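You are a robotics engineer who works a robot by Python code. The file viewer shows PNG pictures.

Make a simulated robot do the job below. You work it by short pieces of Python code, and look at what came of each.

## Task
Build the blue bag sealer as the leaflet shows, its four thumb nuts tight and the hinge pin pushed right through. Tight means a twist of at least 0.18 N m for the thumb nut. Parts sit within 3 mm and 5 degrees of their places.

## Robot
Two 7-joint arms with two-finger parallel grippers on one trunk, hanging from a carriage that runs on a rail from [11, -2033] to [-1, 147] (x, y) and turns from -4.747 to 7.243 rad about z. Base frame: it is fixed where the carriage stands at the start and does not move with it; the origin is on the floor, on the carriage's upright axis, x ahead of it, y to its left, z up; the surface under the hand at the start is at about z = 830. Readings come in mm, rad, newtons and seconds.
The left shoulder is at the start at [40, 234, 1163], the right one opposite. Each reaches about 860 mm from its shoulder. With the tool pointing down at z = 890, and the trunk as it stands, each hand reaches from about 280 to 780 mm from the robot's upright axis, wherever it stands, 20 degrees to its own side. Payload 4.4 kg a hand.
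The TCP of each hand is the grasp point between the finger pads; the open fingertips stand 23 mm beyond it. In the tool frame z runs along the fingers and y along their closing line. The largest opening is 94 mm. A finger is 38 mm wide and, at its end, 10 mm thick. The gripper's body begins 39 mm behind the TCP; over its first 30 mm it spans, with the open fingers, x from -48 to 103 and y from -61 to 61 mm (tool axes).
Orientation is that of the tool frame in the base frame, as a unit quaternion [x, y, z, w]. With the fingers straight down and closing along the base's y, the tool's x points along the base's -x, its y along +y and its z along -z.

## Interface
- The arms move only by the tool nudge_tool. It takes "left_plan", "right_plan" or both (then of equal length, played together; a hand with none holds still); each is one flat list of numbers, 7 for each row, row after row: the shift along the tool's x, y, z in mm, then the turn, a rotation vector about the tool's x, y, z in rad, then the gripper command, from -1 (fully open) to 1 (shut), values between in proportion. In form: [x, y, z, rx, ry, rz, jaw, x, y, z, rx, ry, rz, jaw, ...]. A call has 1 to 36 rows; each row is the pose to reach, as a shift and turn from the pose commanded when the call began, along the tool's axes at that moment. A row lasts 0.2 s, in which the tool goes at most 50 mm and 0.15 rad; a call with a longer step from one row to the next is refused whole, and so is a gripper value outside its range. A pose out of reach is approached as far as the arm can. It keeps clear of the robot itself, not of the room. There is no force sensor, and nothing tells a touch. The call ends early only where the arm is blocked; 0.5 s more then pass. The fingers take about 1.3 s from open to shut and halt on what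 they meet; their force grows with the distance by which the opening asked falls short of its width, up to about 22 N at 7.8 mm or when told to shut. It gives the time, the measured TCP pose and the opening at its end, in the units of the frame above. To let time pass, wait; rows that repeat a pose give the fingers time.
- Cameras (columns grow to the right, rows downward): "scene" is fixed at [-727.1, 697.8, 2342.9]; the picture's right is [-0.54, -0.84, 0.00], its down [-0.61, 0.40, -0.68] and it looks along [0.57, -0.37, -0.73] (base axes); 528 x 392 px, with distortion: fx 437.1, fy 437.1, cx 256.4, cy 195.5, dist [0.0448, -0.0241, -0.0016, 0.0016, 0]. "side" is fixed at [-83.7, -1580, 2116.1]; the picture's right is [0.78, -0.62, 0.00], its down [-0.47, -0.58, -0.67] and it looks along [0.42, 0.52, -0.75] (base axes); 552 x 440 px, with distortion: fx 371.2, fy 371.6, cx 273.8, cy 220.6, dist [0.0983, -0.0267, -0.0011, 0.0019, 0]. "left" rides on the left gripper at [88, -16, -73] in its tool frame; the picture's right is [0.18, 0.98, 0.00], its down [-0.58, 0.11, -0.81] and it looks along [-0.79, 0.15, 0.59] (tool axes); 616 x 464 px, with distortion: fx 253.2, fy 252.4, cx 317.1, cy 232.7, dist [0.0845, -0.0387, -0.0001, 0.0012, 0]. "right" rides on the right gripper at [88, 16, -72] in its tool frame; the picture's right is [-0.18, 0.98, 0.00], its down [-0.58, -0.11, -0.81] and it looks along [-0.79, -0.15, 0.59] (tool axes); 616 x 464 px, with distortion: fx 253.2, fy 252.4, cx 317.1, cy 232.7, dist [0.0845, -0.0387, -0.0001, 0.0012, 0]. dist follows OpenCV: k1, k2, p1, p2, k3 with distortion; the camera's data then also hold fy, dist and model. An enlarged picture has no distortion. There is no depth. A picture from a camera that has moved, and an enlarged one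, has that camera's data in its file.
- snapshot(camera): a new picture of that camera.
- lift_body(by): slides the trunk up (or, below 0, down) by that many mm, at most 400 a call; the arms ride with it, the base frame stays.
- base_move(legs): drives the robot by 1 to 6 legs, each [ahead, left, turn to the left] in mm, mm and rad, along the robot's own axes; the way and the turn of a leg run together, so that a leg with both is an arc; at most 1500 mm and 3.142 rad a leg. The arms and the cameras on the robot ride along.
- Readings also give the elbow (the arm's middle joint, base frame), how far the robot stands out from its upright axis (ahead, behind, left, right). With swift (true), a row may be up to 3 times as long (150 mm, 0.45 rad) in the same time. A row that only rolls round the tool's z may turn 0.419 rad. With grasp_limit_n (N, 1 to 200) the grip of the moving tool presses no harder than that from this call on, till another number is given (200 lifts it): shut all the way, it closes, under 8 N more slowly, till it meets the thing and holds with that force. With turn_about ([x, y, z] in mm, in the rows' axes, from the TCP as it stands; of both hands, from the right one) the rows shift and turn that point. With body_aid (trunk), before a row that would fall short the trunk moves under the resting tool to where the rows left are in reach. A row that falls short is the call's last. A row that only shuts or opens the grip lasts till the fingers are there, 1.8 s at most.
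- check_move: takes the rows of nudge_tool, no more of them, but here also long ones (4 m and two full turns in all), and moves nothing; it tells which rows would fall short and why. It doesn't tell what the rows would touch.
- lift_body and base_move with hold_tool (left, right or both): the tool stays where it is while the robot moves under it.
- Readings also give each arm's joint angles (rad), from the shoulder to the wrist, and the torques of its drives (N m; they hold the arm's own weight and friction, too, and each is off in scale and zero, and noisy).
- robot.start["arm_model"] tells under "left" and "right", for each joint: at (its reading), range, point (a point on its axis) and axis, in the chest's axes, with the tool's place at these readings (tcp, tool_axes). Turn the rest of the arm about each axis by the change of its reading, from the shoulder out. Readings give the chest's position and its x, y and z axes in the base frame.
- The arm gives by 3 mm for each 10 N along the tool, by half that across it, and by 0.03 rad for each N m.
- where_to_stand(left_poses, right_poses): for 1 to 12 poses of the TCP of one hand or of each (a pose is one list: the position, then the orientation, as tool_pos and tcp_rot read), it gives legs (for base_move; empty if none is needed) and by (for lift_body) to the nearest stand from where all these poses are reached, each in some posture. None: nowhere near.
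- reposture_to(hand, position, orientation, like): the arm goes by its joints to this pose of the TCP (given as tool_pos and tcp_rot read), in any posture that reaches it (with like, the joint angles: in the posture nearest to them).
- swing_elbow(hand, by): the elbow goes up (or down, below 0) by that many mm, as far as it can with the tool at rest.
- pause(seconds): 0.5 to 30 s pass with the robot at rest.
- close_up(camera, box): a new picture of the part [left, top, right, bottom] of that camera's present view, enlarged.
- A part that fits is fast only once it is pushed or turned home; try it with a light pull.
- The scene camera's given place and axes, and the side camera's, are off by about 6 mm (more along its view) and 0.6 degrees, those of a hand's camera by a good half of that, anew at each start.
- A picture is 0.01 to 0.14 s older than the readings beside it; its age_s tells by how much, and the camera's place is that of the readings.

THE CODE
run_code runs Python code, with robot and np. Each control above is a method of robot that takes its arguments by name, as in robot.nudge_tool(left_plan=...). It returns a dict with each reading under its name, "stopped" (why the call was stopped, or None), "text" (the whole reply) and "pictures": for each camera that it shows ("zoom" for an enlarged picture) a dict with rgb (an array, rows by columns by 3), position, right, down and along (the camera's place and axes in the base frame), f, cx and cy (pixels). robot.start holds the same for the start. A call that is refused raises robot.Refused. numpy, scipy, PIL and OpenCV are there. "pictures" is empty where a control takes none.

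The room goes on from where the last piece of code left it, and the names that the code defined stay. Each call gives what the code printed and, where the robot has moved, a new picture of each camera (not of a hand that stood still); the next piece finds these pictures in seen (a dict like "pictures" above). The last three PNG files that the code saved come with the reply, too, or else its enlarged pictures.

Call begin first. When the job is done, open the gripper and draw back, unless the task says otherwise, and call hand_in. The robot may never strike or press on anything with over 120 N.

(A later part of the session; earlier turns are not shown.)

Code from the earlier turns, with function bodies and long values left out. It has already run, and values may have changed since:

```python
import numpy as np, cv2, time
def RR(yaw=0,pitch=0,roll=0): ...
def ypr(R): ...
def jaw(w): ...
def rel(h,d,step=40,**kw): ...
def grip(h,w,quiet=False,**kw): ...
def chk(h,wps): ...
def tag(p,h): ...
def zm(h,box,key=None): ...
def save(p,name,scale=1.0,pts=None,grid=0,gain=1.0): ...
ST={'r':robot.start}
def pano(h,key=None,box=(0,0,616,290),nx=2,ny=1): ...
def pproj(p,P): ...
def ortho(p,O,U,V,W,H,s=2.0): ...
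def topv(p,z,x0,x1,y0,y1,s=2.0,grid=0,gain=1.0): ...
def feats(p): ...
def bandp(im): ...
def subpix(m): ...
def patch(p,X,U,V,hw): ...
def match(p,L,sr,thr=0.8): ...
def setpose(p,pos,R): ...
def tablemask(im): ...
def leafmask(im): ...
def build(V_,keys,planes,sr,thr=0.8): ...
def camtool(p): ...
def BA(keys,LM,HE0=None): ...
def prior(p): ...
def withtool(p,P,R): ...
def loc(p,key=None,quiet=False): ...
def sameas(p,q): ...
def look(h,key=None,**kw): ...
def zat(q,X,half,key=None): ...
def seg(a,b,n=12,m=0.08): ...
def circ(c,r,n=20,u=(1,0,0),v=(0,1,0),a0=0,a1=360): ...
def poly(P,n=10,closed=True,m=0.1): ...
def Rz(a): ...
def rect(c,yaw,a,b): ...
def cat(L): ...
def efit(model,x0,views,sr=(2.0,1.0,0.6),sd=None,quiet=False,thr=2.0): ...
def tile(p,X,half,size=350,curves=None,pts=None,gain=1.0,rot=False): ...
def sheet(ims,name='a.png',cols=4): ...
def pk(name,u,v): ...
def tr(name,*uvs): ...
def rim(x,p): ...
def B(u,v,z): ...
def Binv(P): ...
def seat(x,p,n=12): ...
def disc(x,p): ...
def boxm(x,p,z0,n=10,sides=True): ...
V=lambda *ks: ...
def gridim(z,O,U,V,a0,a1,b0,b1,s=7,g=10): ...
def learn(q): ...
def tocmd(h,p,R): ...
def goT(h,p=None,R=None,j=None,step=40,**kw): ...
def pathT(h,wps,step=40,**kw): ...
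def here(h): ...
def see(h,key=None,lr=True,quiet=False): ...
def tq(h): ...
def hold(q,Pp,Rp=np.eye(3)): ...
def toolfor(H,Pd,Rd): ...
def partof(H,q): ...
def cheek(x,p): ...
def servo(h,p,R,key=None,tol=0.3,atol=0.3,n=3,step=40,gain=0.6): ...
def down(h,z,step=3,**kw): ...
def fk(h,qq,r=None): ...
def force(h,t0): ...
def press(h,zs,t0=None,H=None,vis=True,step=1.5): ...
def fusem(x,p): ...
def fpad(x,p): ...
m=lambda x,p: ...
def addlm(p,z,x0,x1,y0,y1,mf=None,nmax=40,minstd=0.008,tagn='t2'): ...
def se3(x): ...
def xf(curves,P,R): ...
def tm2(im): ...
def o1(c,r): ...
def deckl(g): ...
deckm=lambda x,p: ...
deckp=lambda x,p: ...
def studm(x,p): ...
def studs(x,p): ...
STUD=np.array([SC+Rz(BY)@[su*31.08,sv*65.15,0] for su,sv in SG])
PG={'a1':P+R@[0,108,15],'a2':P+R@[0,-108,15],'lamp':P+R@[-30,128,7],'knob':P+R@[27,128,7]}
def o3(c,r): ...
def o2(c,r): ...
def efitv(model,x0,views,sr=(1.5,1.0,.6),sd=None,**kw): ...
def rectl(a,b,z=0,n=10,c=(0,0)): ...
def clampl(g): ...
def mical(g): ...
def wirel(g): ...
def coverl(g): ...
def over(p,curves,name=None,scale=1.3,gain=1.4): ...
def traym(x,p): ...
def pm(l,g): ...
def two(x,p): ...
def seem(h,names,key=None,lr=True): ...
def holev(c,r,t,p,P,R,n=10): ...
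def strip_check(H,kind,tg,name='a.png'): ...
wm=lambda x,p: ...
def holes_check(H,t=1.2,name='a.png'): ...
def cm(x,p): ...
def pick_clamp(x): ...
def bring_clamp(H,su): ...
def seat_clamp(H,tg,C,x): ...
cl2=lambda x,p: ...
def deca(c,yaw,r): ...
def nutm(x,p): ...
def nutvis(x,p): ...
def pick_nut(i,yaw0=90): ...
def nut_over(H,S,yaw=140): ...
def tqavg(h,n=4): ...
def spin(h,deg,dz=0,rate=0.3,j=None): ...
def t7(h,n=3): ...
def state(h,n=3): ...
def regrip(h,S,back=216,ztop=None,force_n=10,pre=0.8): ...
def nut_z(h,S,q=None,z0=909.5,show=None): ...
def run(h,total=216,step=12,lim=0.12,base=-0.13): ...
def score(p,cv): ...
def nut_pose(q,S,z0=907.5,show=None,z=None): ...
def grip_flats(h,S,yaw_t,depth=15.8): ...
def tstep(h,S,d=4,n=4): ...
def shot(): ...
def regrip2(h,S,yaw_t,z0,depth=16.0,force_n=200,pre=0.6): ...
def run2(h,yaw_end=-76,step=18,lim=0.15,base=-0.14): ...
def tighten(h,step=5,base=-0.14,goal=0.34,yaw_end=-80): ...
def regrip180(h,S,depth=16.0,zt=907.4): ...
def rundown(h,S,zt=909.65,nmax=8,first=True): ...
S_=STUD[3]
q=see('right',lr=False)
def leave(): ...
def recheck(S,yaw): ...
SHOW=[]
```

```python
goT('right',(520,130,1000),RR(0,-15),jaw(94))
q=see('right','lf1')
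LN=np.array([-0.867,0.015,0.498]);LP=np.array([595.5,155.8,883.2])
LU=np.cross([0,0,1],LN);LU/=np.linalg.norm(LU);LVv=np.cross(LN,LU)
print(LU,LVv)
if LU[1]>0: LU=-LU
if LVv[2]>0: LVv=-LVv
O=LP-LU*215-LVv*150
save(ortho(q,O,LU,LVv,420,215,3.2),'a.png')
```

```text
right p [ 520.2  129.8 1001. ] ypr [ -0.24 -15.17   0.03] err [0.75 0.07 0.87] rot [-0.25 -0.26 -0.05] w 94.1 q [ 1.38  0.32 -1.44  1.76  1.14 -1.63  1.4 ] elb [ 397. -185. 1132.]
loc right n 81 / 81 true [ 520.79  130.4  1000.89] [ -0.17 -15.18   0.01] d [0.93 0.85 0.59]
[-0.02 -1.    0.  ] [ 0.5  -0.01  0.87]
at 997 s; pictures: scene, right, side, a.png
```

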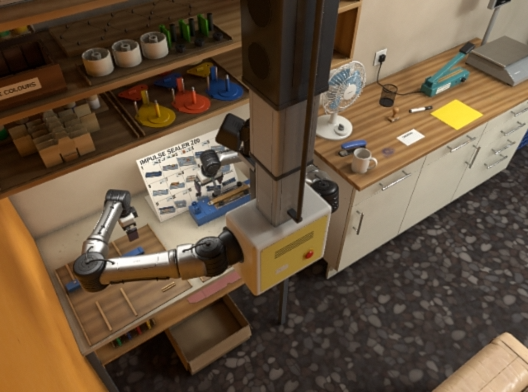

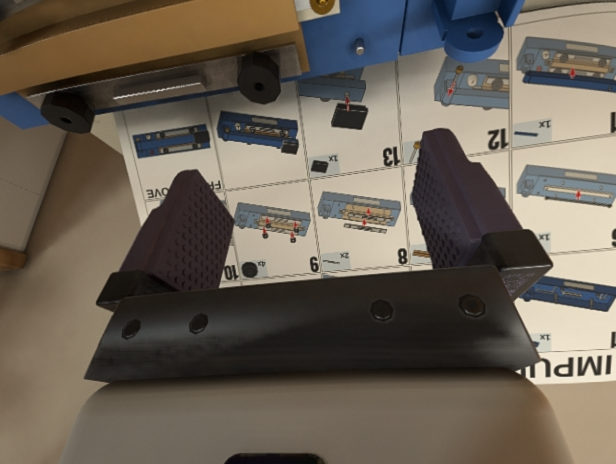

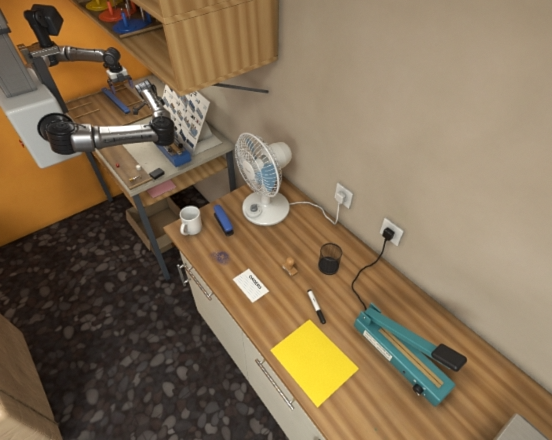

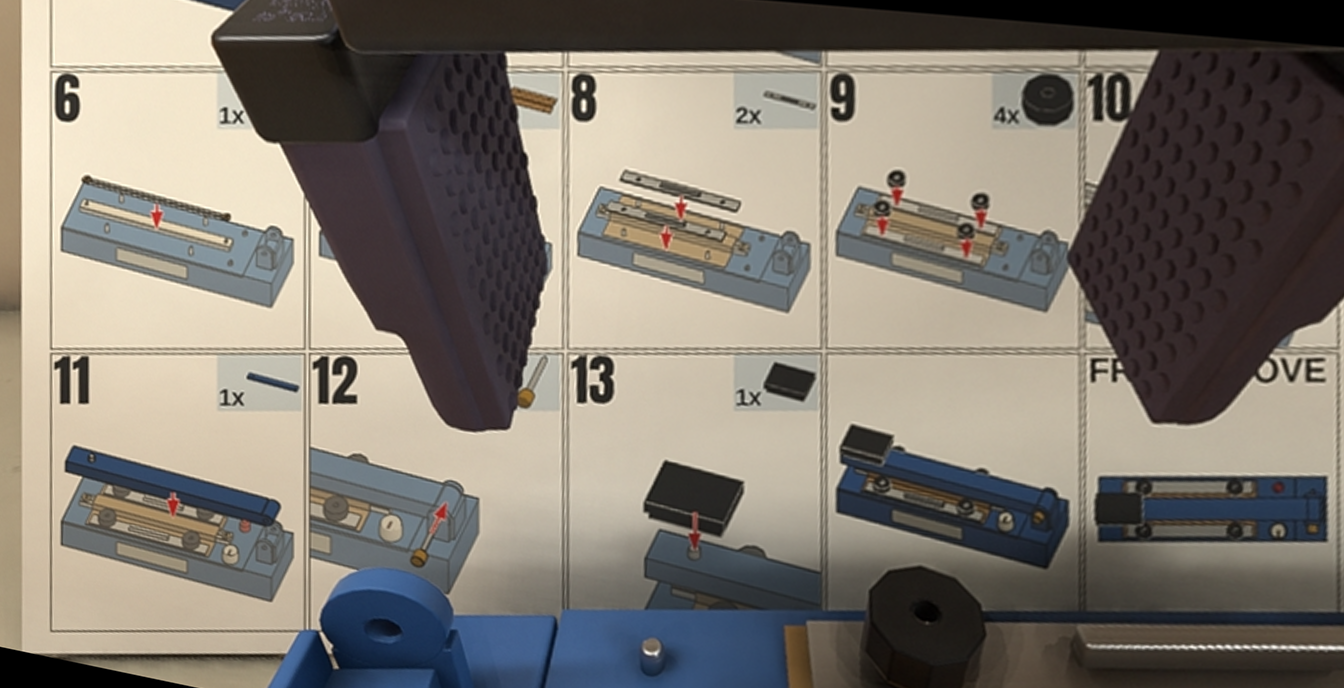

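```python
def panel(q,c,r,s=7.5):
    C=O+LU*(16+80.8*(c+.5))+LVv*(22+88*(r+.5))
    z=zat(q,C,50);return ortho(z,C-LU*42-LVv*45,LU,LVv,84,90,s)
ims=[]
goT('right',(520,10,1010),RR(0,-15),quiet=True);q=see('right')
ims+=[panel(q,4,0),panel(q,4,1),panel(q,3,1)]
save(np.hstack(ims[:2]),'a.png')
goT('right',(520,170,1010),RR(0,-15),quiet=True);q=see('right')
ims+=[panel(q,2,1)]
save(np.hstack(ims[2:4]),'b.png')
goT('right',(520,280,1010),RR(0,-15),quiet=True);q=see('right')
ims+=[panel(q,0,1),panel(q,1,1)]
save(np.hstack(ims[4:]),'c.png')
```

```text
loc right n 54 / 55 true [ 519.47    8.92 1009.98] [ -0.28 -14.85   0.36] d [-0.05 -0.95 -0.13]
loc right n 82 / 86 true [ 520.11  172.66 1009.12] [  0.12 -14.99  -0.39] d [0.06 0.63 0.3 ]
loc right n 94 / 95 true [ 520.82  278.35 1010.23] [  0.07 -15.07   0.08] d [ 0.73  0.61 -0.32]
at 1001 s; pictures: scene, right, side, a.png, b.png, c.png
```

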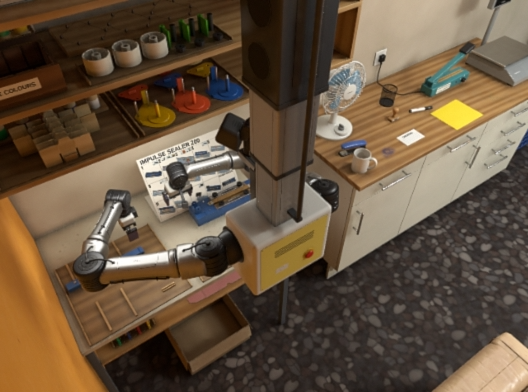

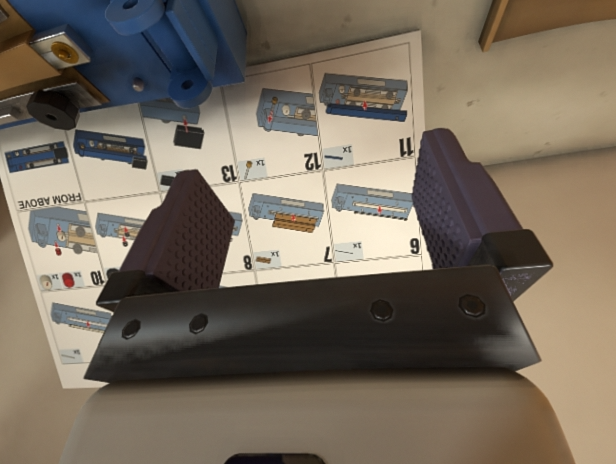

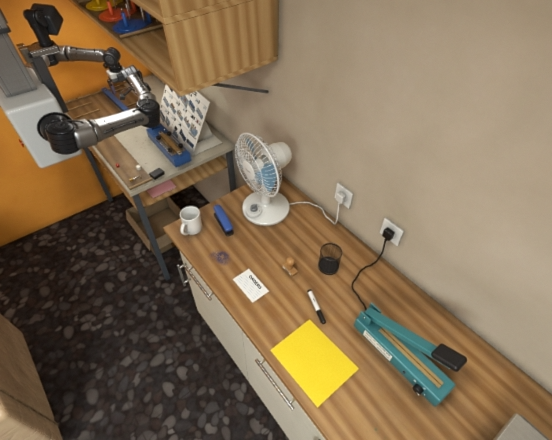

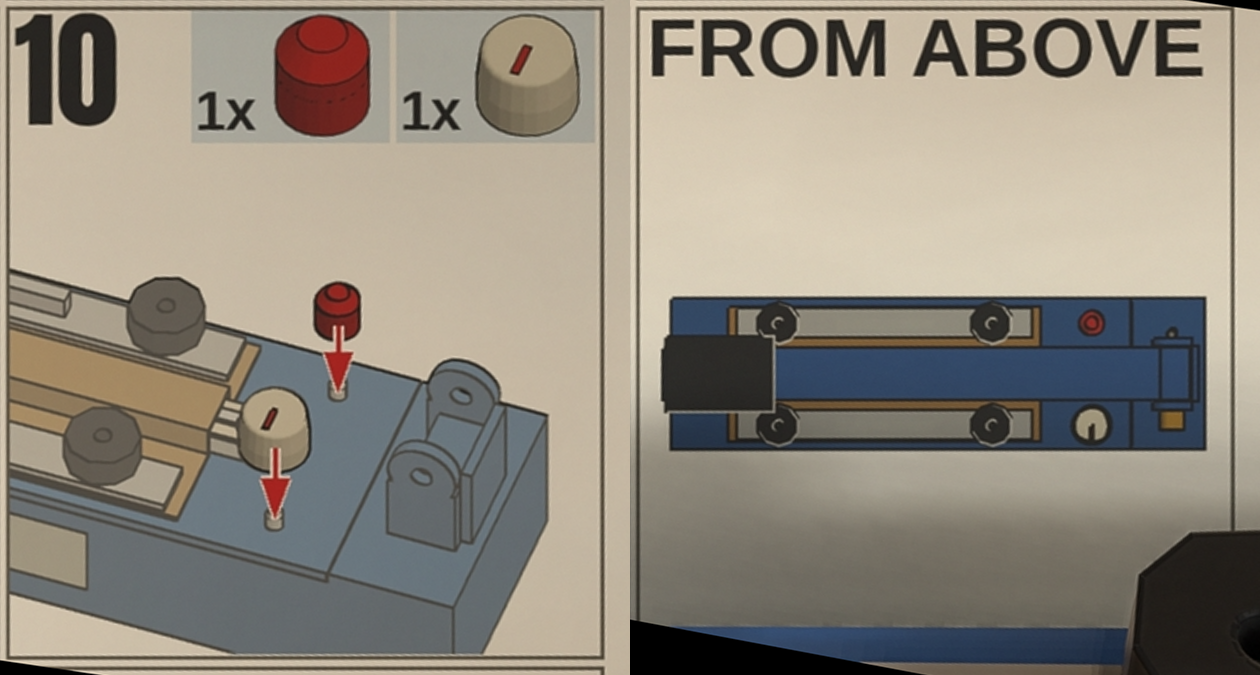

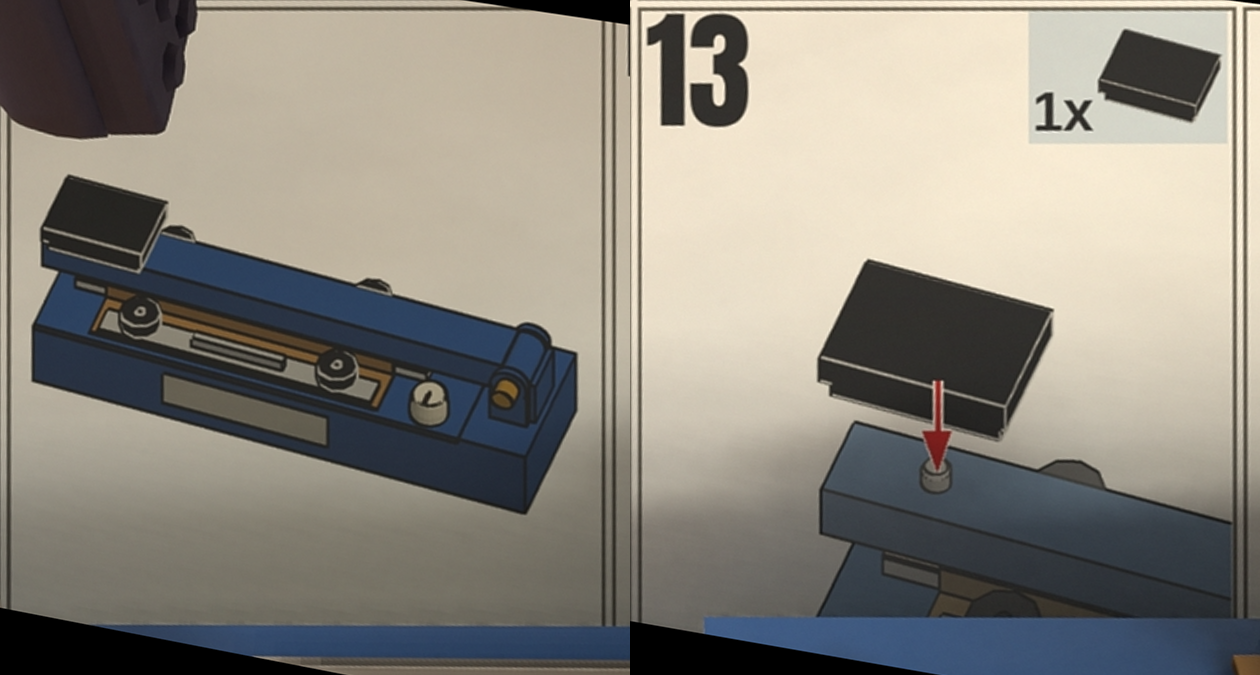

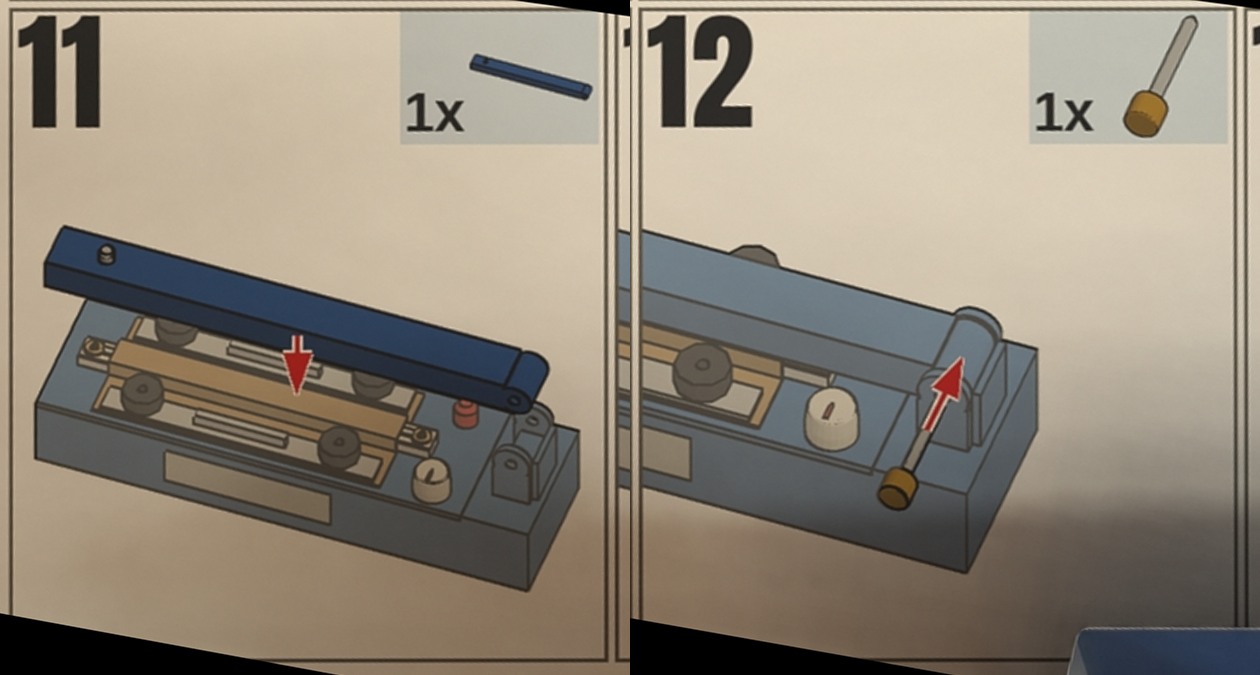

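```python
for p,yw in [((290,30,935),90),((300,10,935),180),((290,-20,935),-80),((260,60,935),120),((300,-60,935),90)]:
    print(p,yw);chk('right',[(np.array(p,float),RR(yw))])
goT('right',(400,150,1000),RR(45),quiet=True)
goT('right',(270,50,935),RR(90))
q1=see('right','k1')
save(topv(q1,850,180,400,-120,130,4,grid=20,gain=1.3),'a.png')
```

```text
(290, 30, 935) 90
every row is in reach
(300, 10, 935) 180
every row is in reach
(290, -20, 935) -80
every row is in reach
(260, 60, 935) 120
every row is in reach
(300, -60, 935) 90
every row is in reach
right p [267.9  51.1 933.1] ypr [89.84 -0.24  0.08] err [-0.36  1.71 -1.81] rot [ 0.02 -0.09 -0.22] w 94.1 q [ 1.26  0.55 -1.68  2.48  1.2  -1.6   0.37] elb [ 358. -266. 1092.]
loc right n 20 / 20 true [268.72  50.84 932.93] [89.97 -0.28  0.1 ] d [-0.2   0.    0.29]
at 1005 s; pictures: scene, right, side, a.png
```

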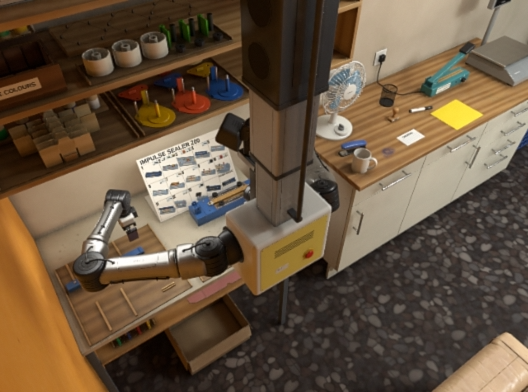

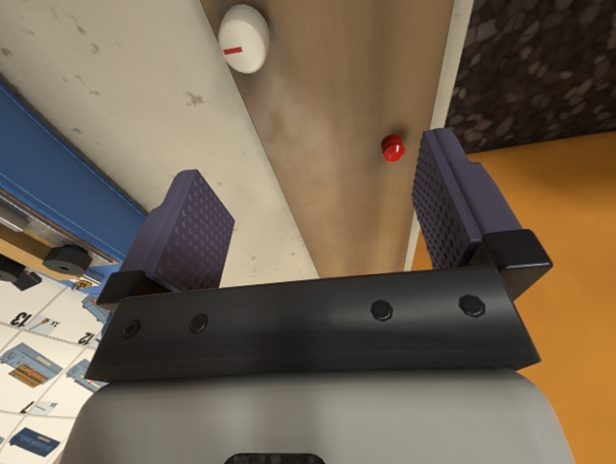

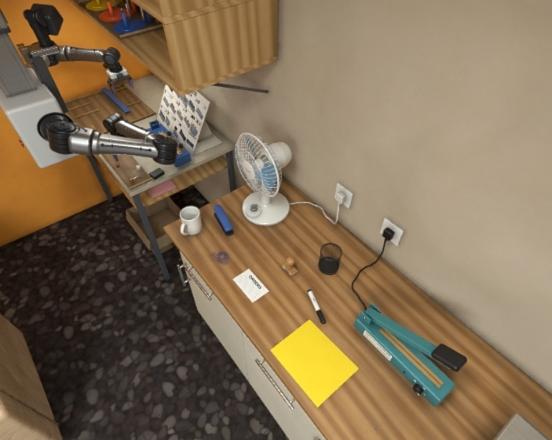

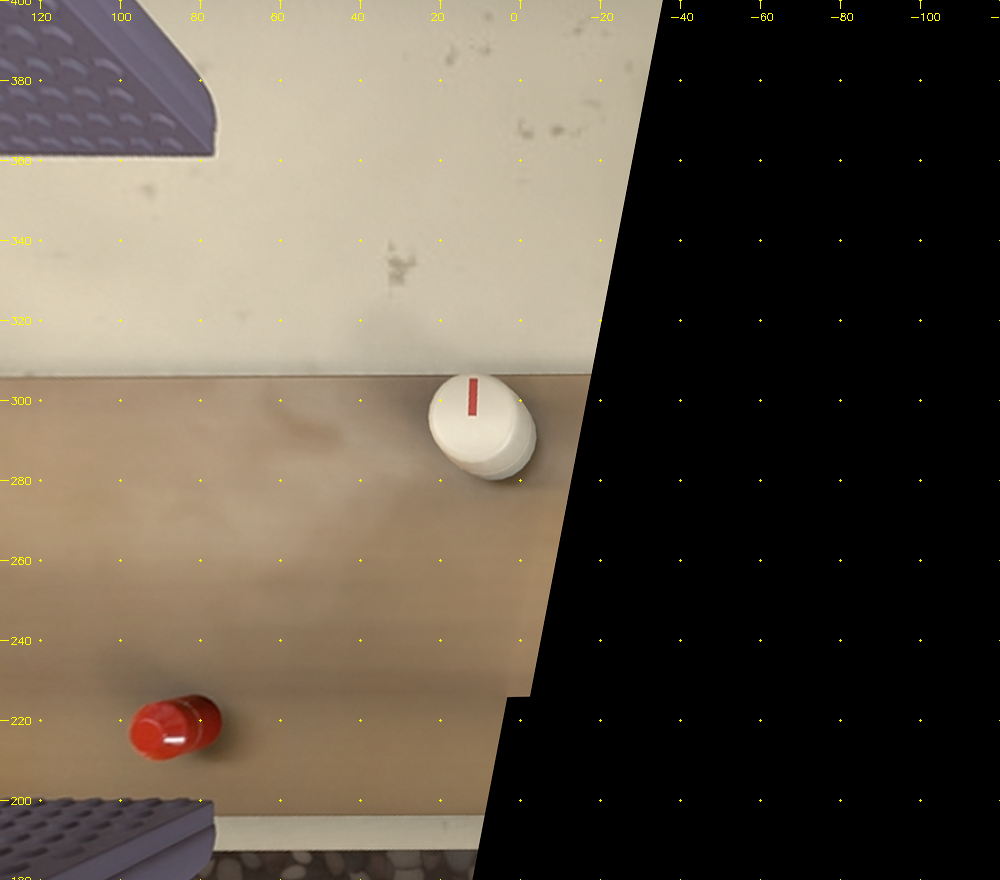

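```python
KN=np.array([292,8,852.]);LA=np.array([220,85,852.])
zk1=zat(q1,KN,20);zl1=zat(q1,LA,16)
for p,yw in [((292,8,935),0),((292,8,868),0),((292,8,868),20),((292,8,868),35),((220,85,868),90),((220,85,868),180),((250,-50,870),180)]:
    print(p,yw);chk('right',[(np.array(p,float),RR(yw))])
goT('right',(290,20,935),RR(175))
q2=see('right','k2');zk2=zat(q2,KN,20);zl2=zat(q2,LA,16)
save(topv(q2,850,180,400,-120,130,4,grid=20,gain=1.3),'a.png')
sheet([tile(zk1,KN,20),tile(zk2,KN,20),tile(zl1,LA,16),tile(zl2,LA,16)],'b.png')
```

```text
(292, 8, 935) 0
every row is in reach
(292, 8, 868) 0
every row is in reach
(292, 8, 868) 20
every row is in reach
(292, 8, 868) 35
every row is in reach
(220, 85, 868) 90
every row is in reach
(220, 85, 868) 180
every row is in reach
(250, -50, 870) 180
right hand would fall short: row 1 (row 1: joint 4 at its end (1 is at the shoulder); short by 77.0 mm and 0.995 rad; the last pose is in reach with the trunk moved by 50.0 mm; with body_aid the robot looks for a place from which the rows are in reach)
right p [290.1  20.1 935.5] ypr [174.84   0.02   0.34] err [ 0.56  1.55 -1.48] rot [-0.29 -0.05 -0.25] w 94.1 q [ 1.45  0.64 -1.83  2.47  1.24 -1.45 -1.19] elb [ 356. -295. 1149.]
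loc right n 3 / 3 true [289.14  20.01 936.14] [174.89   0.01   0.29] d [-0.6   0.23  0.15]
at 1008 s; pictures: scene, right, side, a.png, b.png
```

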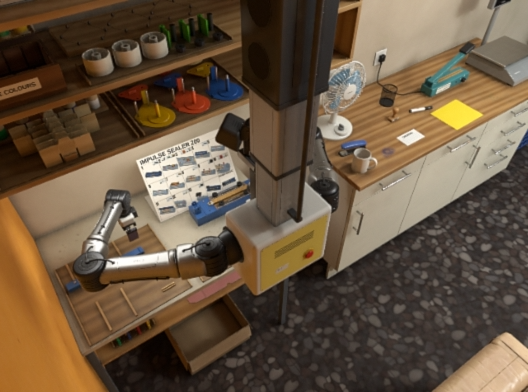

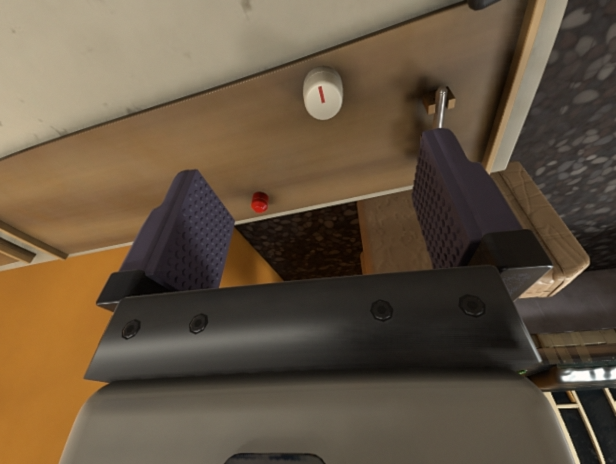

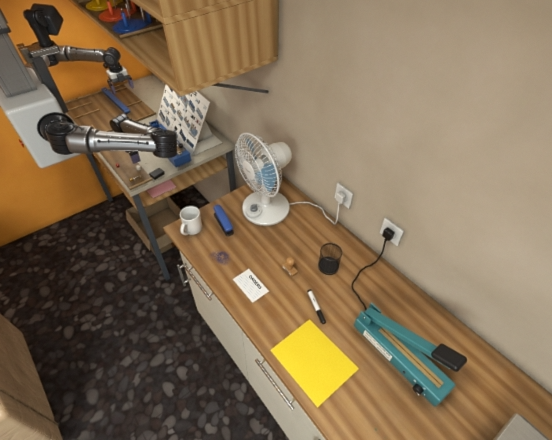

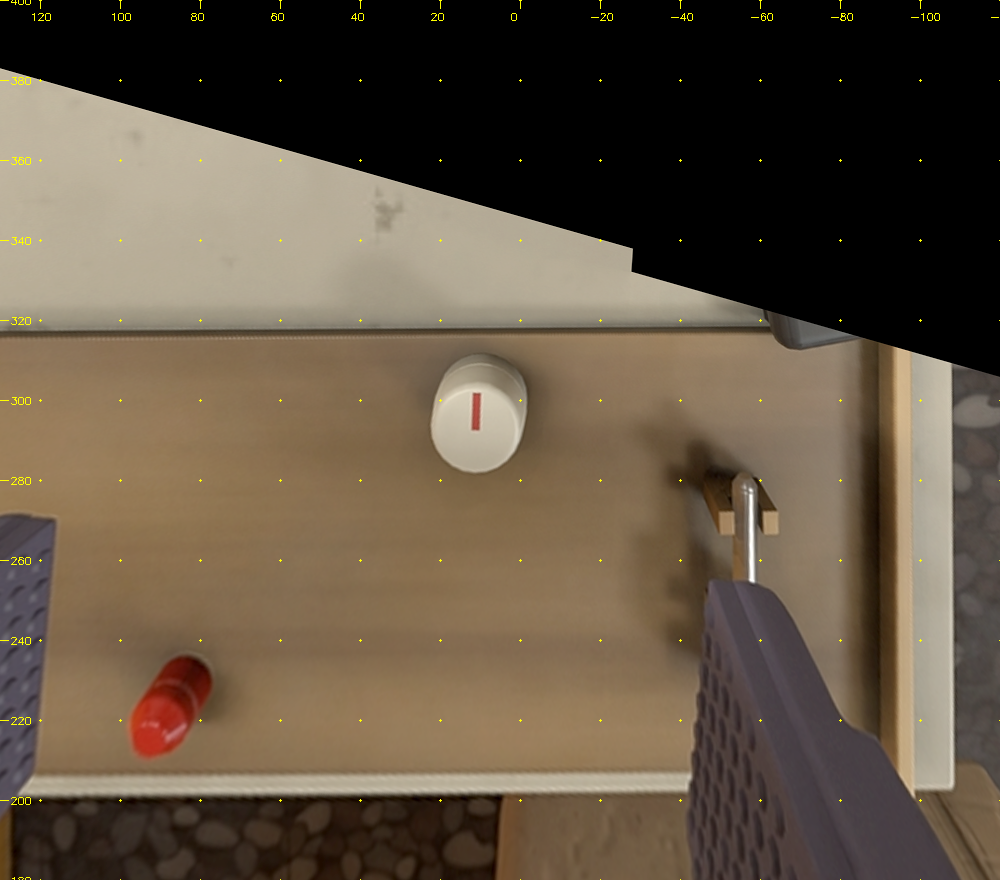

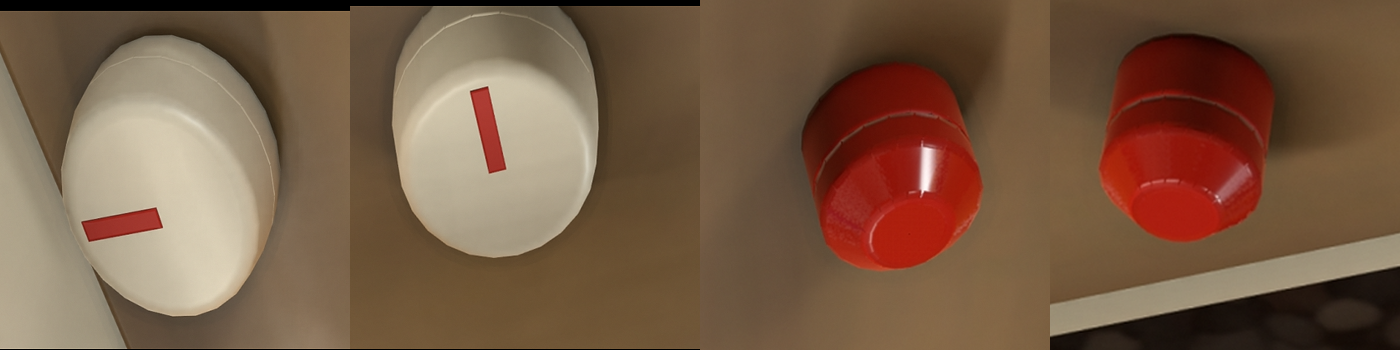

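```python
mo=tr('b.png',(85.5,231.5),(479,89));mi=tr('b.png',(160,217.5),(497.5,171));lt=tr('b.png',(907,232),(1175,211))
print(mo,mi,lt,np.degrees(np.arctan2(*(mo[0]-mi[0])[[1,0]])))
def arcv(c,r,p,half=80,n=16,far=False):
    d=p['position']-np.array(c,float);a=np.degrees(np.arctan2(d[1],d[0]))+(180 if far else 0)
    return circ(c,r,n,a0=a-half,a1=a+half)
def markm(c,yaw,r0=0.0,r1=9.0,w=2.0):
    return poly(rect(np.array(c)+Rz(yaw)@[(r0+r1)/2,0,0],yaw,r1-r0,w),8,m=.15)
def knobm(x,p):
    # cx,cy,ztop,yaw,rtop,rbot,r0,r1,zseam
    return markm((x[0],x[1],x[2]+.2),x[3],x[6],x[7])+[arcv((x[0],x[1],x[2]-.7),x[4],p,far=True),arcv((x[0],x[1],836.7),x[5],p,60),arcv((x[0],x[1],x[8]),x[5],p,60)]
x0=[mi[0][0],mi[0][1],mi[0][2],0,10.5,11.5,0,8.7,845]
xk=efit(knobm,x0,[zk1,zk2],(2,1.2,.7,.4),sd=[2,2,2,5,2,2,2,2,3])
def lampm(x,p):
    # cx,cy,ztop,rtop,r,zsh,zseam
    return [circ(x[:3],x[3],16),arcv((x[0],x[1],836.7),x[4],p,70),arcv((x[0],x[1],x[6]),x[4],p,70)]
xl=efit(lampm,list(lt[0])+[3.7,7.3,850,845],[zl1,zl2],(2,1.2,.7,.4),sd=[2,2,2,2,2,2,3])
sheet([tile(zk1,KN,20,350,knobm(xk,zk1)),tile(zk2,KN,20,350,knobm(xk,zk2)),tile(zl1,LA,16,350,lampm(xl,zl1),gain=1.3),tile(zl2,LA,16,350,lampm(xl,zl2),gain=1.3)],'b.png')
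```

```text
(array([303.69,  10.4 , 854.73]), [0.11, 0.11]) (array([294.63,  10.72, 854.69]), [0.11, 0.11]) (array([216.89,  91.64, 852.26]), [0.17, 0.17]) -2.067882014780268
fit [294.7   10.7  854.49  -1.78  10.89  12.02  -0.03   9.11 844.08] n 151 med 0.037 inl 1.0
fit [216.83  91.71 852.     4.36   7.54 850.   844.69] n 94 med 0.06 inl 0.98
at 1008 s; pictures: b.png
```

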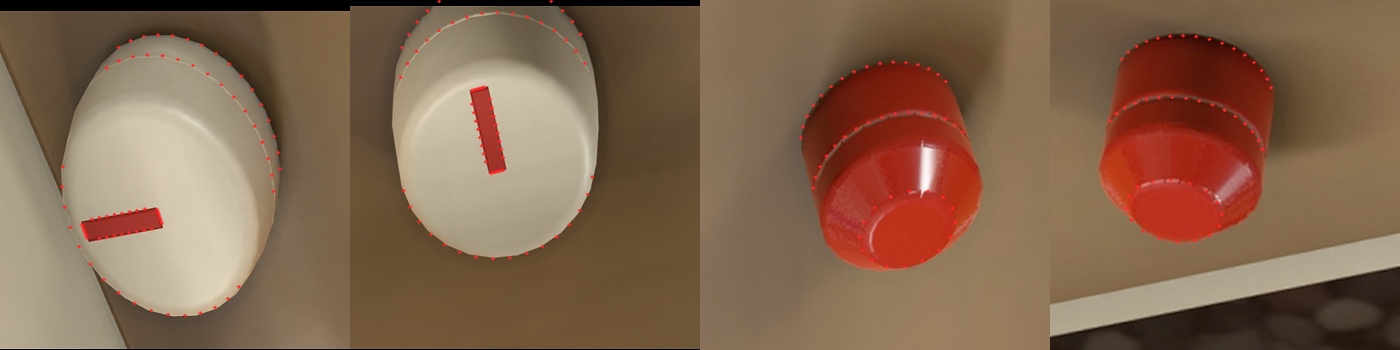

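```python
Rg=RR(10)
goT('right',(310,15,935),None,jaw(40),quiet=True)
spin('right',165,rate=.3)
goT('right',(xk[0],xk[1],890),Rg,step=20)
q=see('right','k3');z=zat(q,xk[:3],22)
x1=efit(knobm,xk,[z],(2,1.2,.7,.4),sd=[2,2,.02,5,.02,.02,.02,.02,.02])
sheet([tile(z,xk[:3],22,450,knobm(x1,z))])
```

```text
right p [294.8   9.2 891.1] ypr [9.98 0.1  0.12] err [-0.3  -0.04  0.26] rot [-0.13  0.08 -0.22] w 40.2 q [ 1.12  0.71 -1.63  2.41  1.07 -1.59  1.53] elb [ 312. -319. 1061.]
loc right n 36 / 36 true [294.79   9.51 890.27] [10.01  0.01  0.03] d [ 0.6   0.39 -0.09]
fit [295.22  10.58 854.49  -1.65  10.88  12.02  -0.03   9.11 844.08] n 80 med 0.048 inl 0.95
at 1013 s; pictures: scene, right, side, a.png
```

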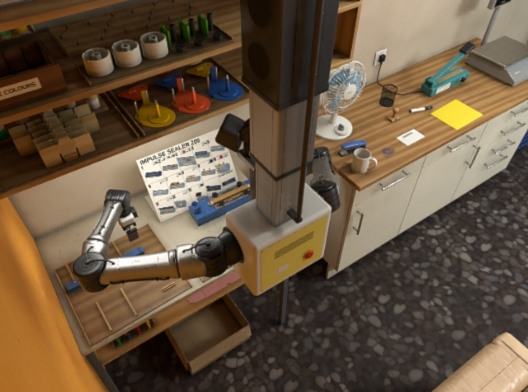

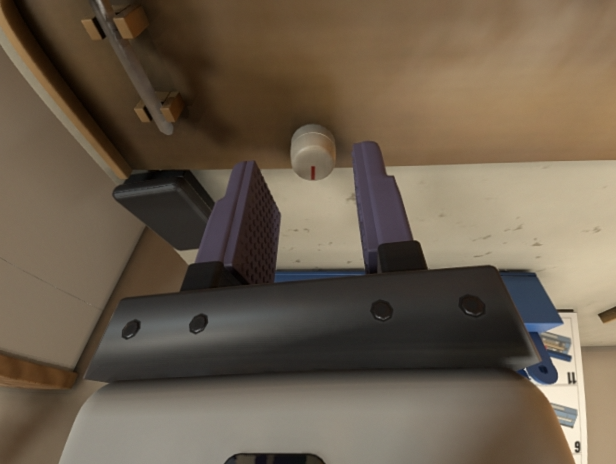

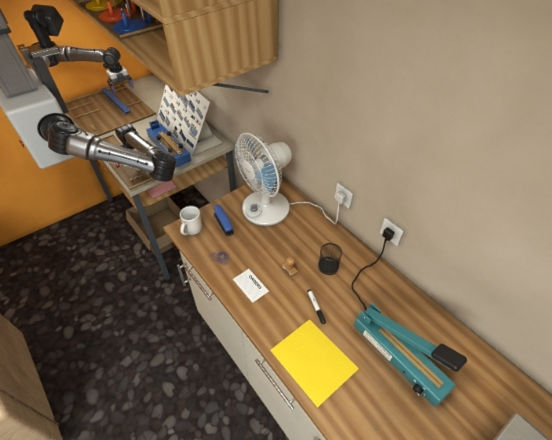

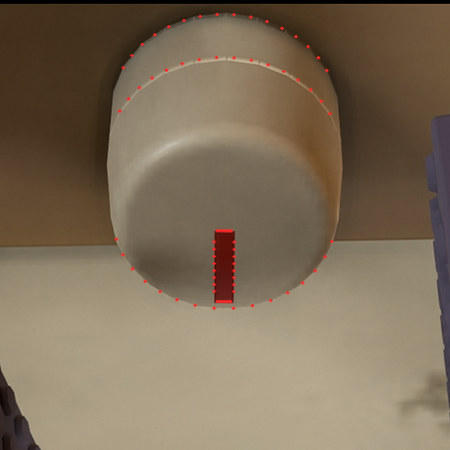

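```python
KC=np.array([295.0,10.6,836.7])
goT('right',(KC[0],KC[1],868),Rg,step=8,quiet=True)
q=see('right');e=q['true'][0]-[KC[0],KC[1],861.4];print(e)
rel('right',-e,step=3,quiet=True);see('right',lr=False)
grip('right',None,grasp_limit_n=200)
qg=see('right','kg');zg=zat(qg,xk[:3],22)
def knobv(x,p): return markm((x[0],x[1],x[2]+.2),x[3],0,9.1)+[arcv((x[0],x[1],x[2]-.7),10.88,p,50,far=True),arcv((x[0],x[1],x[2]-17.8),12.02,p,50),arcv((x[0],x[1],x[2]-10.4),12.02,p,50)]
xg=efit(knobv,x1[:4],[zg],(2,1.2,.7,.4),sd=[2,2,.03,5])
rel('right',(0,0,10),step=4,quiet=True);rel('right',(0,0,40),step=15,quiet=True)
zh=zat(qg,xk[:3],22)
xh=efit(knobv,xg,[zh],(2,1.2,.7,.4),sd=[2,2,.03,5])
Hk=hold(qg,np.r_[xh[:2],xh[2]-17.8],Rz(xh[3]));print(Hk)
sheet([tile(zg,xk[:3],22,450,knobv(xg,zg)),tile(zh,xk[:3],22,450,knobv(xh,zh))])
```

```text
loc right n 0 / 2 true [295.33  10.71 869.6 ] [9.94 0.01 0.11] d [0. 0. 0.]
[0.33 0.11 8.2 ]
loc right n 13 / 13 true [295.24  10.05 860.13] [10.    0.03  0.08] d [-0.1  -0.31 -0.14]
right p [294.7   9.9 860.5] ypr [9.98 0.1  0.12] err [-0.28 -0.33  0.14] rot [-0.1   0.09 -0.21] w 22.8 q [ 1.06  0.71 -1.67  2.37  1.   -1.55  1.51] elb [ 307. -314. 1042.]
loc right n 14 / 14 true [295.24  10.19 860.07] [9.99 0.02 0.09] d [-0.16 -0.27 -0.2 ]
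fit [295.35  10.58 854.49  -1.36] n 80 med 0.048 inl 0.68
fit [295.31  10.62 854.49  -1.68] n 75 med 0.021 inl 0.93
(array([-0.16,  0.38, 23.38]), array([[-0.98, -0.2 ,  0.  ],
       [-0.2 ,  0.98,  0.  ],
       [-0.  ,  0.  , -1.  ]]))
at 1018 s; pictures: scene, right, side, a.png
```

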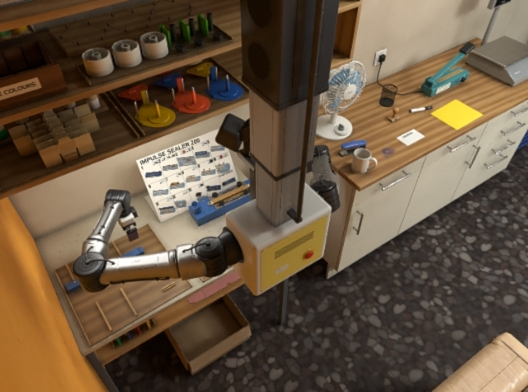

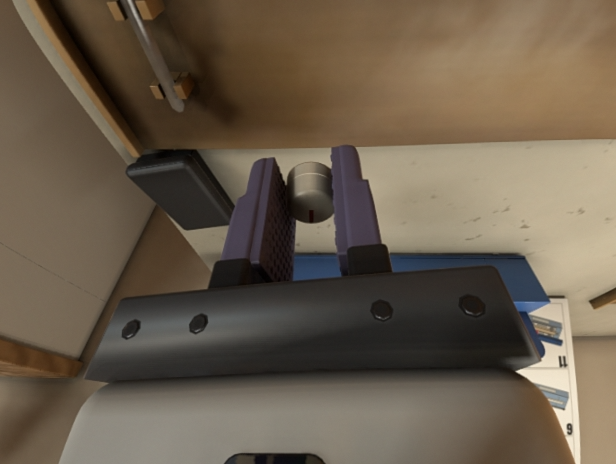

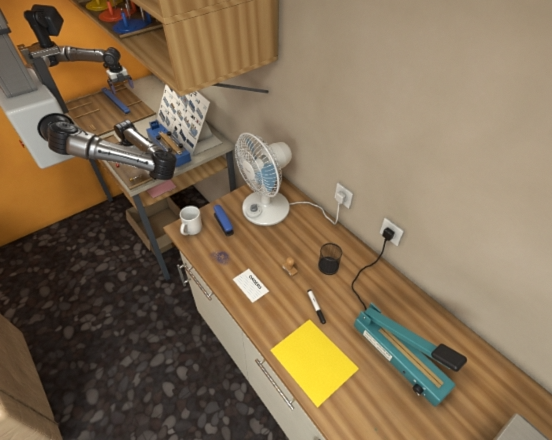

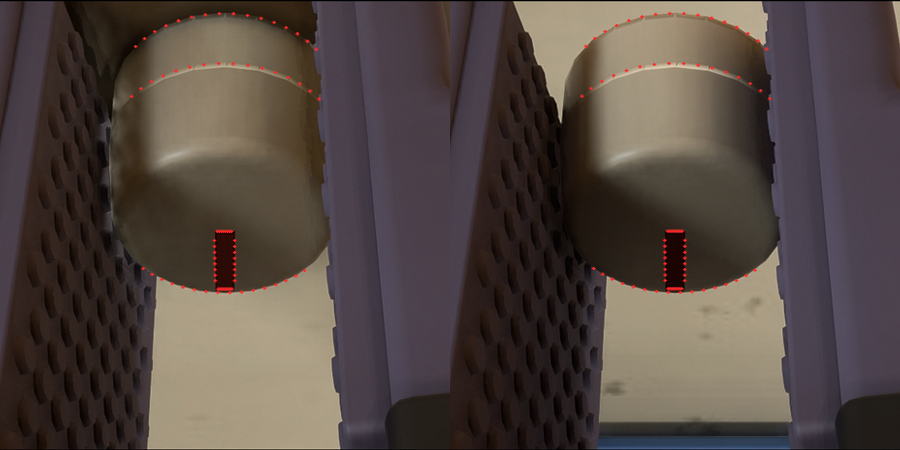

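```python
pg=np.array(PG['knob'],float);print(pg)
Pt,Rt=toolfor(Hk,np.array([pg[0],pg[1],886.8]),Rz(-1.08));print(Pt,ypr(Rt))
pathT('right',[((here('right')[0][0],here('right')[0][1],975),None),((Pt[0],Pt[1],975),Rt),(Pt+[0,0,32],Rt,None,15)])
q=servo('right',Pt+[0,0,26],Rt,n=3,step=6)
z=zat(q,pg+[0,0,6],24)
def pegm(x,p):
    d=p['position']-np.array(x[:3]);a=np.arctan2(d[1],d[0]);t=np.array([-np.sin(a),np.cos(a),0])
    c=np.array([x[0],x[1],886.8])
    return [seg(c+s*t*x[3]+[0,0,.5],c+s*t*x[3]+[0,0,x[2]-886.8-1.5],10) for s in(-1,1)]+[arcv(c,x[3],p,70)]
xp=efit(pegm,list(pg)+[3.0],[z],(1.2,.7,.4),sd=[1,1,.01,.3])
P,R=partof(Hk,q);print('knob bottom',P)
sheet([tile(z,pg+[0,0,6],24,700,pegm(xp,z)+knobv(np.r_[P+[0,0,17.8],-1.08],z),pts=pg,gain=1.5)])
```

```text
[530.63 162.91 894.34]
[530.56 162.47 910.18] [10.58  0.02  0.09]
right p [530.7 162.7 941.9] ypr [10.44 -0.1  -0.12] err [ 0.39  0.19 -0.57] rot [-0.31 -0.16 -0.35] w 22.8 q [ 1.32  0.19 -1.48  1.47  1.33 -1.59  1.08] elb [ 402. -138. 1105.]
 servo right n 73 err [ 0.11  0.28 -0.39] [-0.21 -0.08 -0.14]
fit [530.68 162.8  894.34   3.  ] n 36 med 0.022 inl 1.0
knob bottom [530.78 163.1  912.41]
at 1021 s; pictures: scene, right, side, a.png
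```

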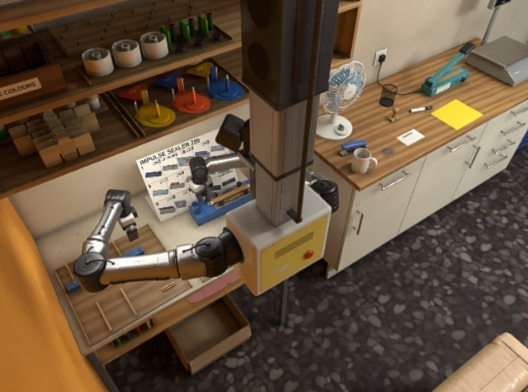

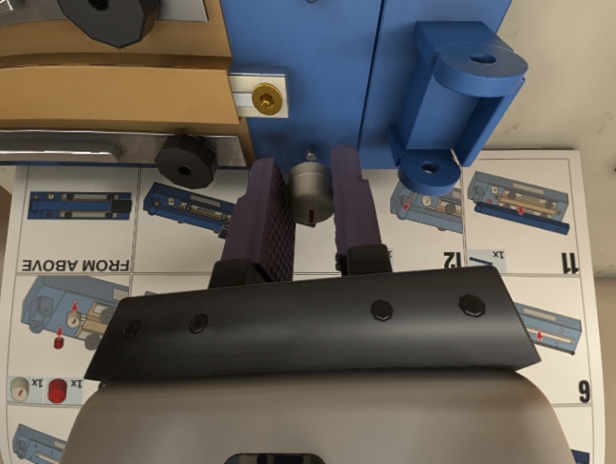

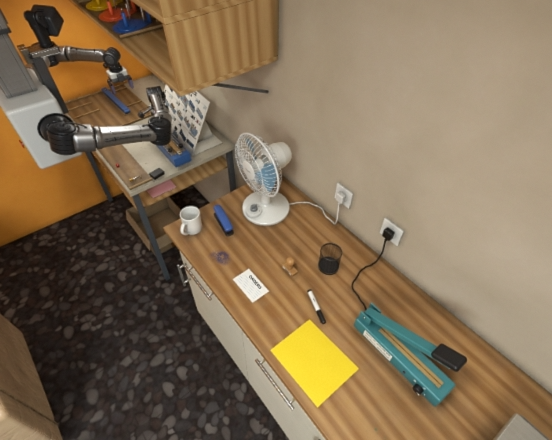

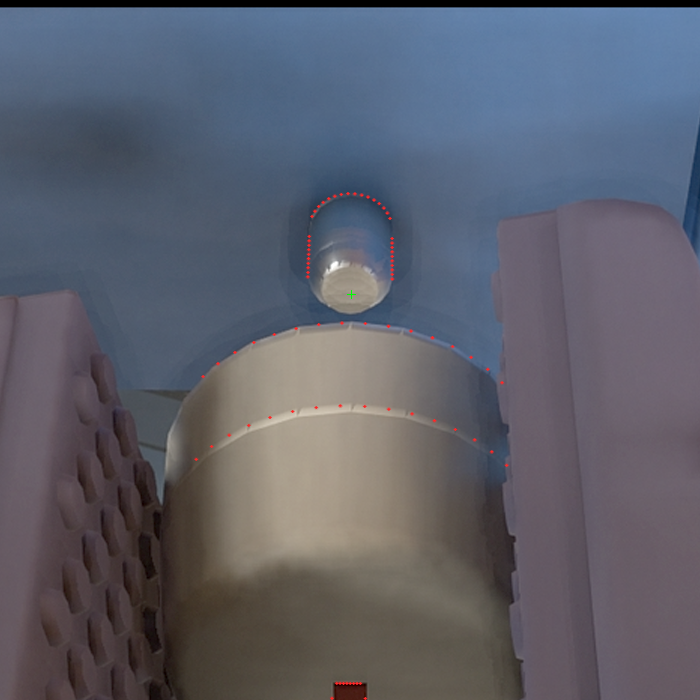

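```python
q=servo('right',Pt+[0,0,10],Rt,n=4,step=4,tol=.25)
t0=press('right',[918.5,917,915.5,914,912.5,911,909.5])
q=see('right',lr=False);z=zat(q,pg+[0,0,6],24);P,R=partof(Hk,q);print('knob bottom',P)
sheet([tile(z,pg+[0,0,6],24,500,knobv(np.r_[P+[0,0,17.8],-1.08],z),gain=1.5)])
```

```text
servo right n 53 err [-0.1  -0.49  0.24] [-0.18 -0.12 -0.12]
 servo right n 53 err [0.48 0.32 0.12] [-0.19 -0.13 -0.14]
 servo right n 54 err [0.47 0.36 0.19] [-0.19 -0.12 -0.14]
 servo right n 54 err [-0.05 -0.45  0.27] [-0.17 -0.11 -0.12]
 aim 918.5 read [529.8 161.4 918.2] true [530.16 161.82 917.9 ] [10.47 -0.04 -0.08] n46 F [-1.22  0.27  0.1 ] w 22.8
 aim 917.0 read [530.5 160.9 916.8] true [530.58 161.61 916.95] [10.76  0.2   0.12] n50 F [-0.84  0.46 -0.4 ] w 22.8
 aim 915.5 read [529.2 162.1 915.7] true [530.55 161.79 915.93] [10.77  0.23  0.13] n50 F [-0.75  0.39 -0.01] w 22.8
 aim 914.0 read [529.9 161.1 914.4] true [530.46 161.92 913.75] [10.75  0.2   0.11] n51 F [-0.3   1.25 -0.5 ] w 22.8
 aim 912.5 read [529.2 162.1 912.9] true [530.56 161.82 912.68] [10.76  0.25  0.12] n50 F [-0.44  0.69 -0.25] w 22.8
 aim 911.0 read [530.3 160.8 913.1] true [530.51 161.88 911.45] [10.76  0.26  0.1 ] n47 F [-0.41  1.35  0.69] w 22.8
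 aim 909.5 read [529.  162.3 910.8] true [530.56 162.36 910.6 ] [10.78  0.16  0.15] n47 F [-0.45 -0.27 -1.14] w 22.8
loc right n 47 / 49 true [530.56 162.37 910.6 ] [10.78  0.15  0.15] d [ 0.96 -0.01  0.5 ]
knob bottom [530.58 162.82 887.22]
at 1028 s; pictures: scene, right, side, a.png
```

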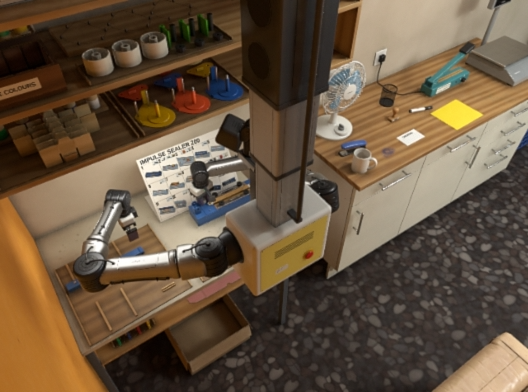

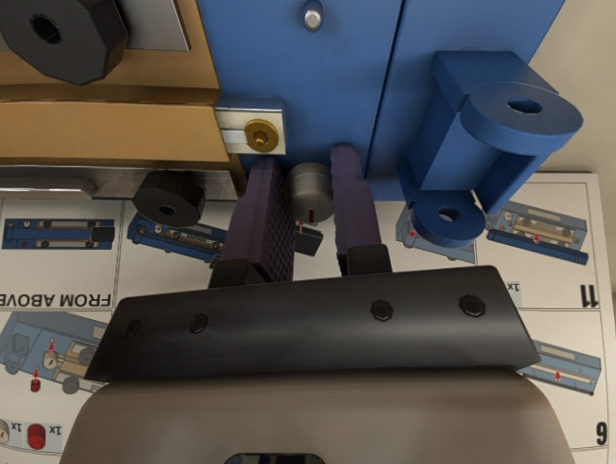

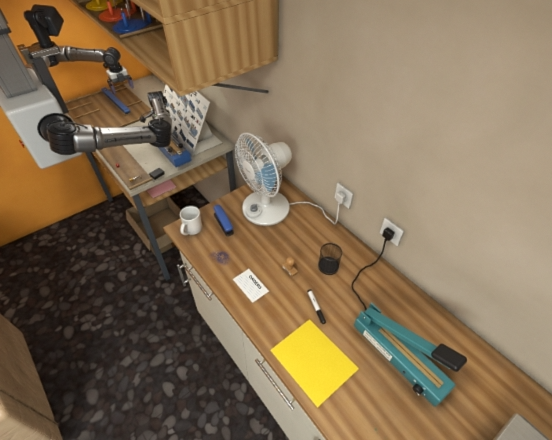

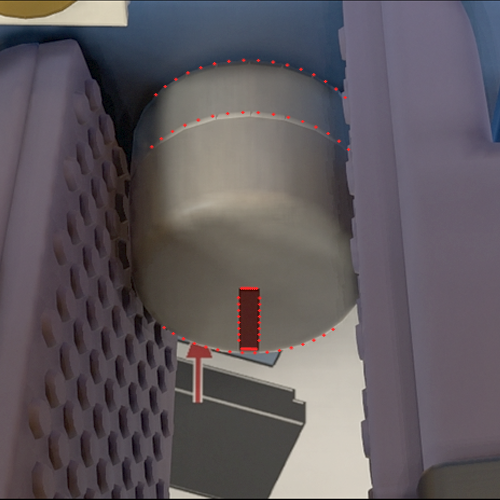

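```python
press('right',[908,906.5,905,903.5,902.5],t0)
q=see('right',lr=False);z=zat(q,pg+[0,0,6],24);P,R=partof(Hk,q);print('knob bottom',P)
ims=[tile(z,pg+[0,0,6],24,450,knobv(np.r_[P+[0,0,17.8],-1.08],z),gain=1.5)]
press('right',[906,909,911,912,913],t0)
q=see('right',lr=False);z=zat(q,pg+[0,0,6],24);P,R=partof(Hk,q);print('knob bottom',P)
ims+=[tile(z,pg+[0,0,6],24,450,knobv(np.r_[P+[0,0,17.8],-1.08],z),gain=1.5)];sheet(ims)
```

```text
aim 908.0 read [529.  162.3 910.8] true [530.55 162.41 910.58] [10.77  0.16  0.15] n46 F [ 1.48  1.79 -8.36] w 22.8
 aim 906.5 read [529.  162.3 910.8] true [530.61 162.39 910.63] [10.78  0.24  0.16] n48 F [ 2.59  2.24 -9.88] w 22.8
 aim 905.0 read [529.  162.3 910.8] true [530.62 162.4  910.6 ] [10.79  0.25  0.16] n48 F [  4.03   3.18 -15.44] w 22.8
 aim 903.5 read [530.5 162.3 909.9] true [530.86 162.53 909.64] [10.87  0.21  0.15] n48 F [  2.66   2.41 -13.06] w 23.1
 aim 902.5 read [530.3 162.8 908.2] true [531.2  162.52 908.75] [10.87  0.27  0.16] n46 F [  3.07   2.91 -13.28] w 22.9
loc right n 46 / 49 true [531.19 162.5  908.74] [10.87  0.26  0.16] d [0.31 0.23 0.47]
knob bottom [531.16 162.95 885.35]
 aim 906.0 read [530.3 162.9 908.2] true [531.16 162.5  908.74] [10.83  0.2   0.1 ] n44 F [-0.79  1.06 -4.59] w 22.6
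 aim 909.0 read [530.3 162.8 908.2] true [531.18 162.55 908.67] [10.81  0.21  0.12] n45 F [-0.85 -0.06  0.92] w 22.6
 aim 911.0 read [530.3 162.8 908.2] true [531.18 162.53 908.68] [10.81  0.21  0.12] n45 F [-3.17 -0.44  5.33] w 22.6
 aim 912.0 read [530.2 162.9 910.3] true [530.62 162.39 911.17] [10.74  0.19  0.08] n50 F [-0.22  1.07 -0.66] w 22.6
 aim 913.0 read [530.8 161.7 911.7] true [530.5  162.13 911.93] [10.76  0.1   0.14] n50 F [-1.82 -0.85  2.26] w 22.6
loc right n 49 / 53 true [530.5  162.14 911.93] [10.76  0.1   0.13] d [-0.14  0.16 -0.07]
knob bottom [530.54 162.59 888.55]
at 1034 s; pictures: scene, side, a.png
```

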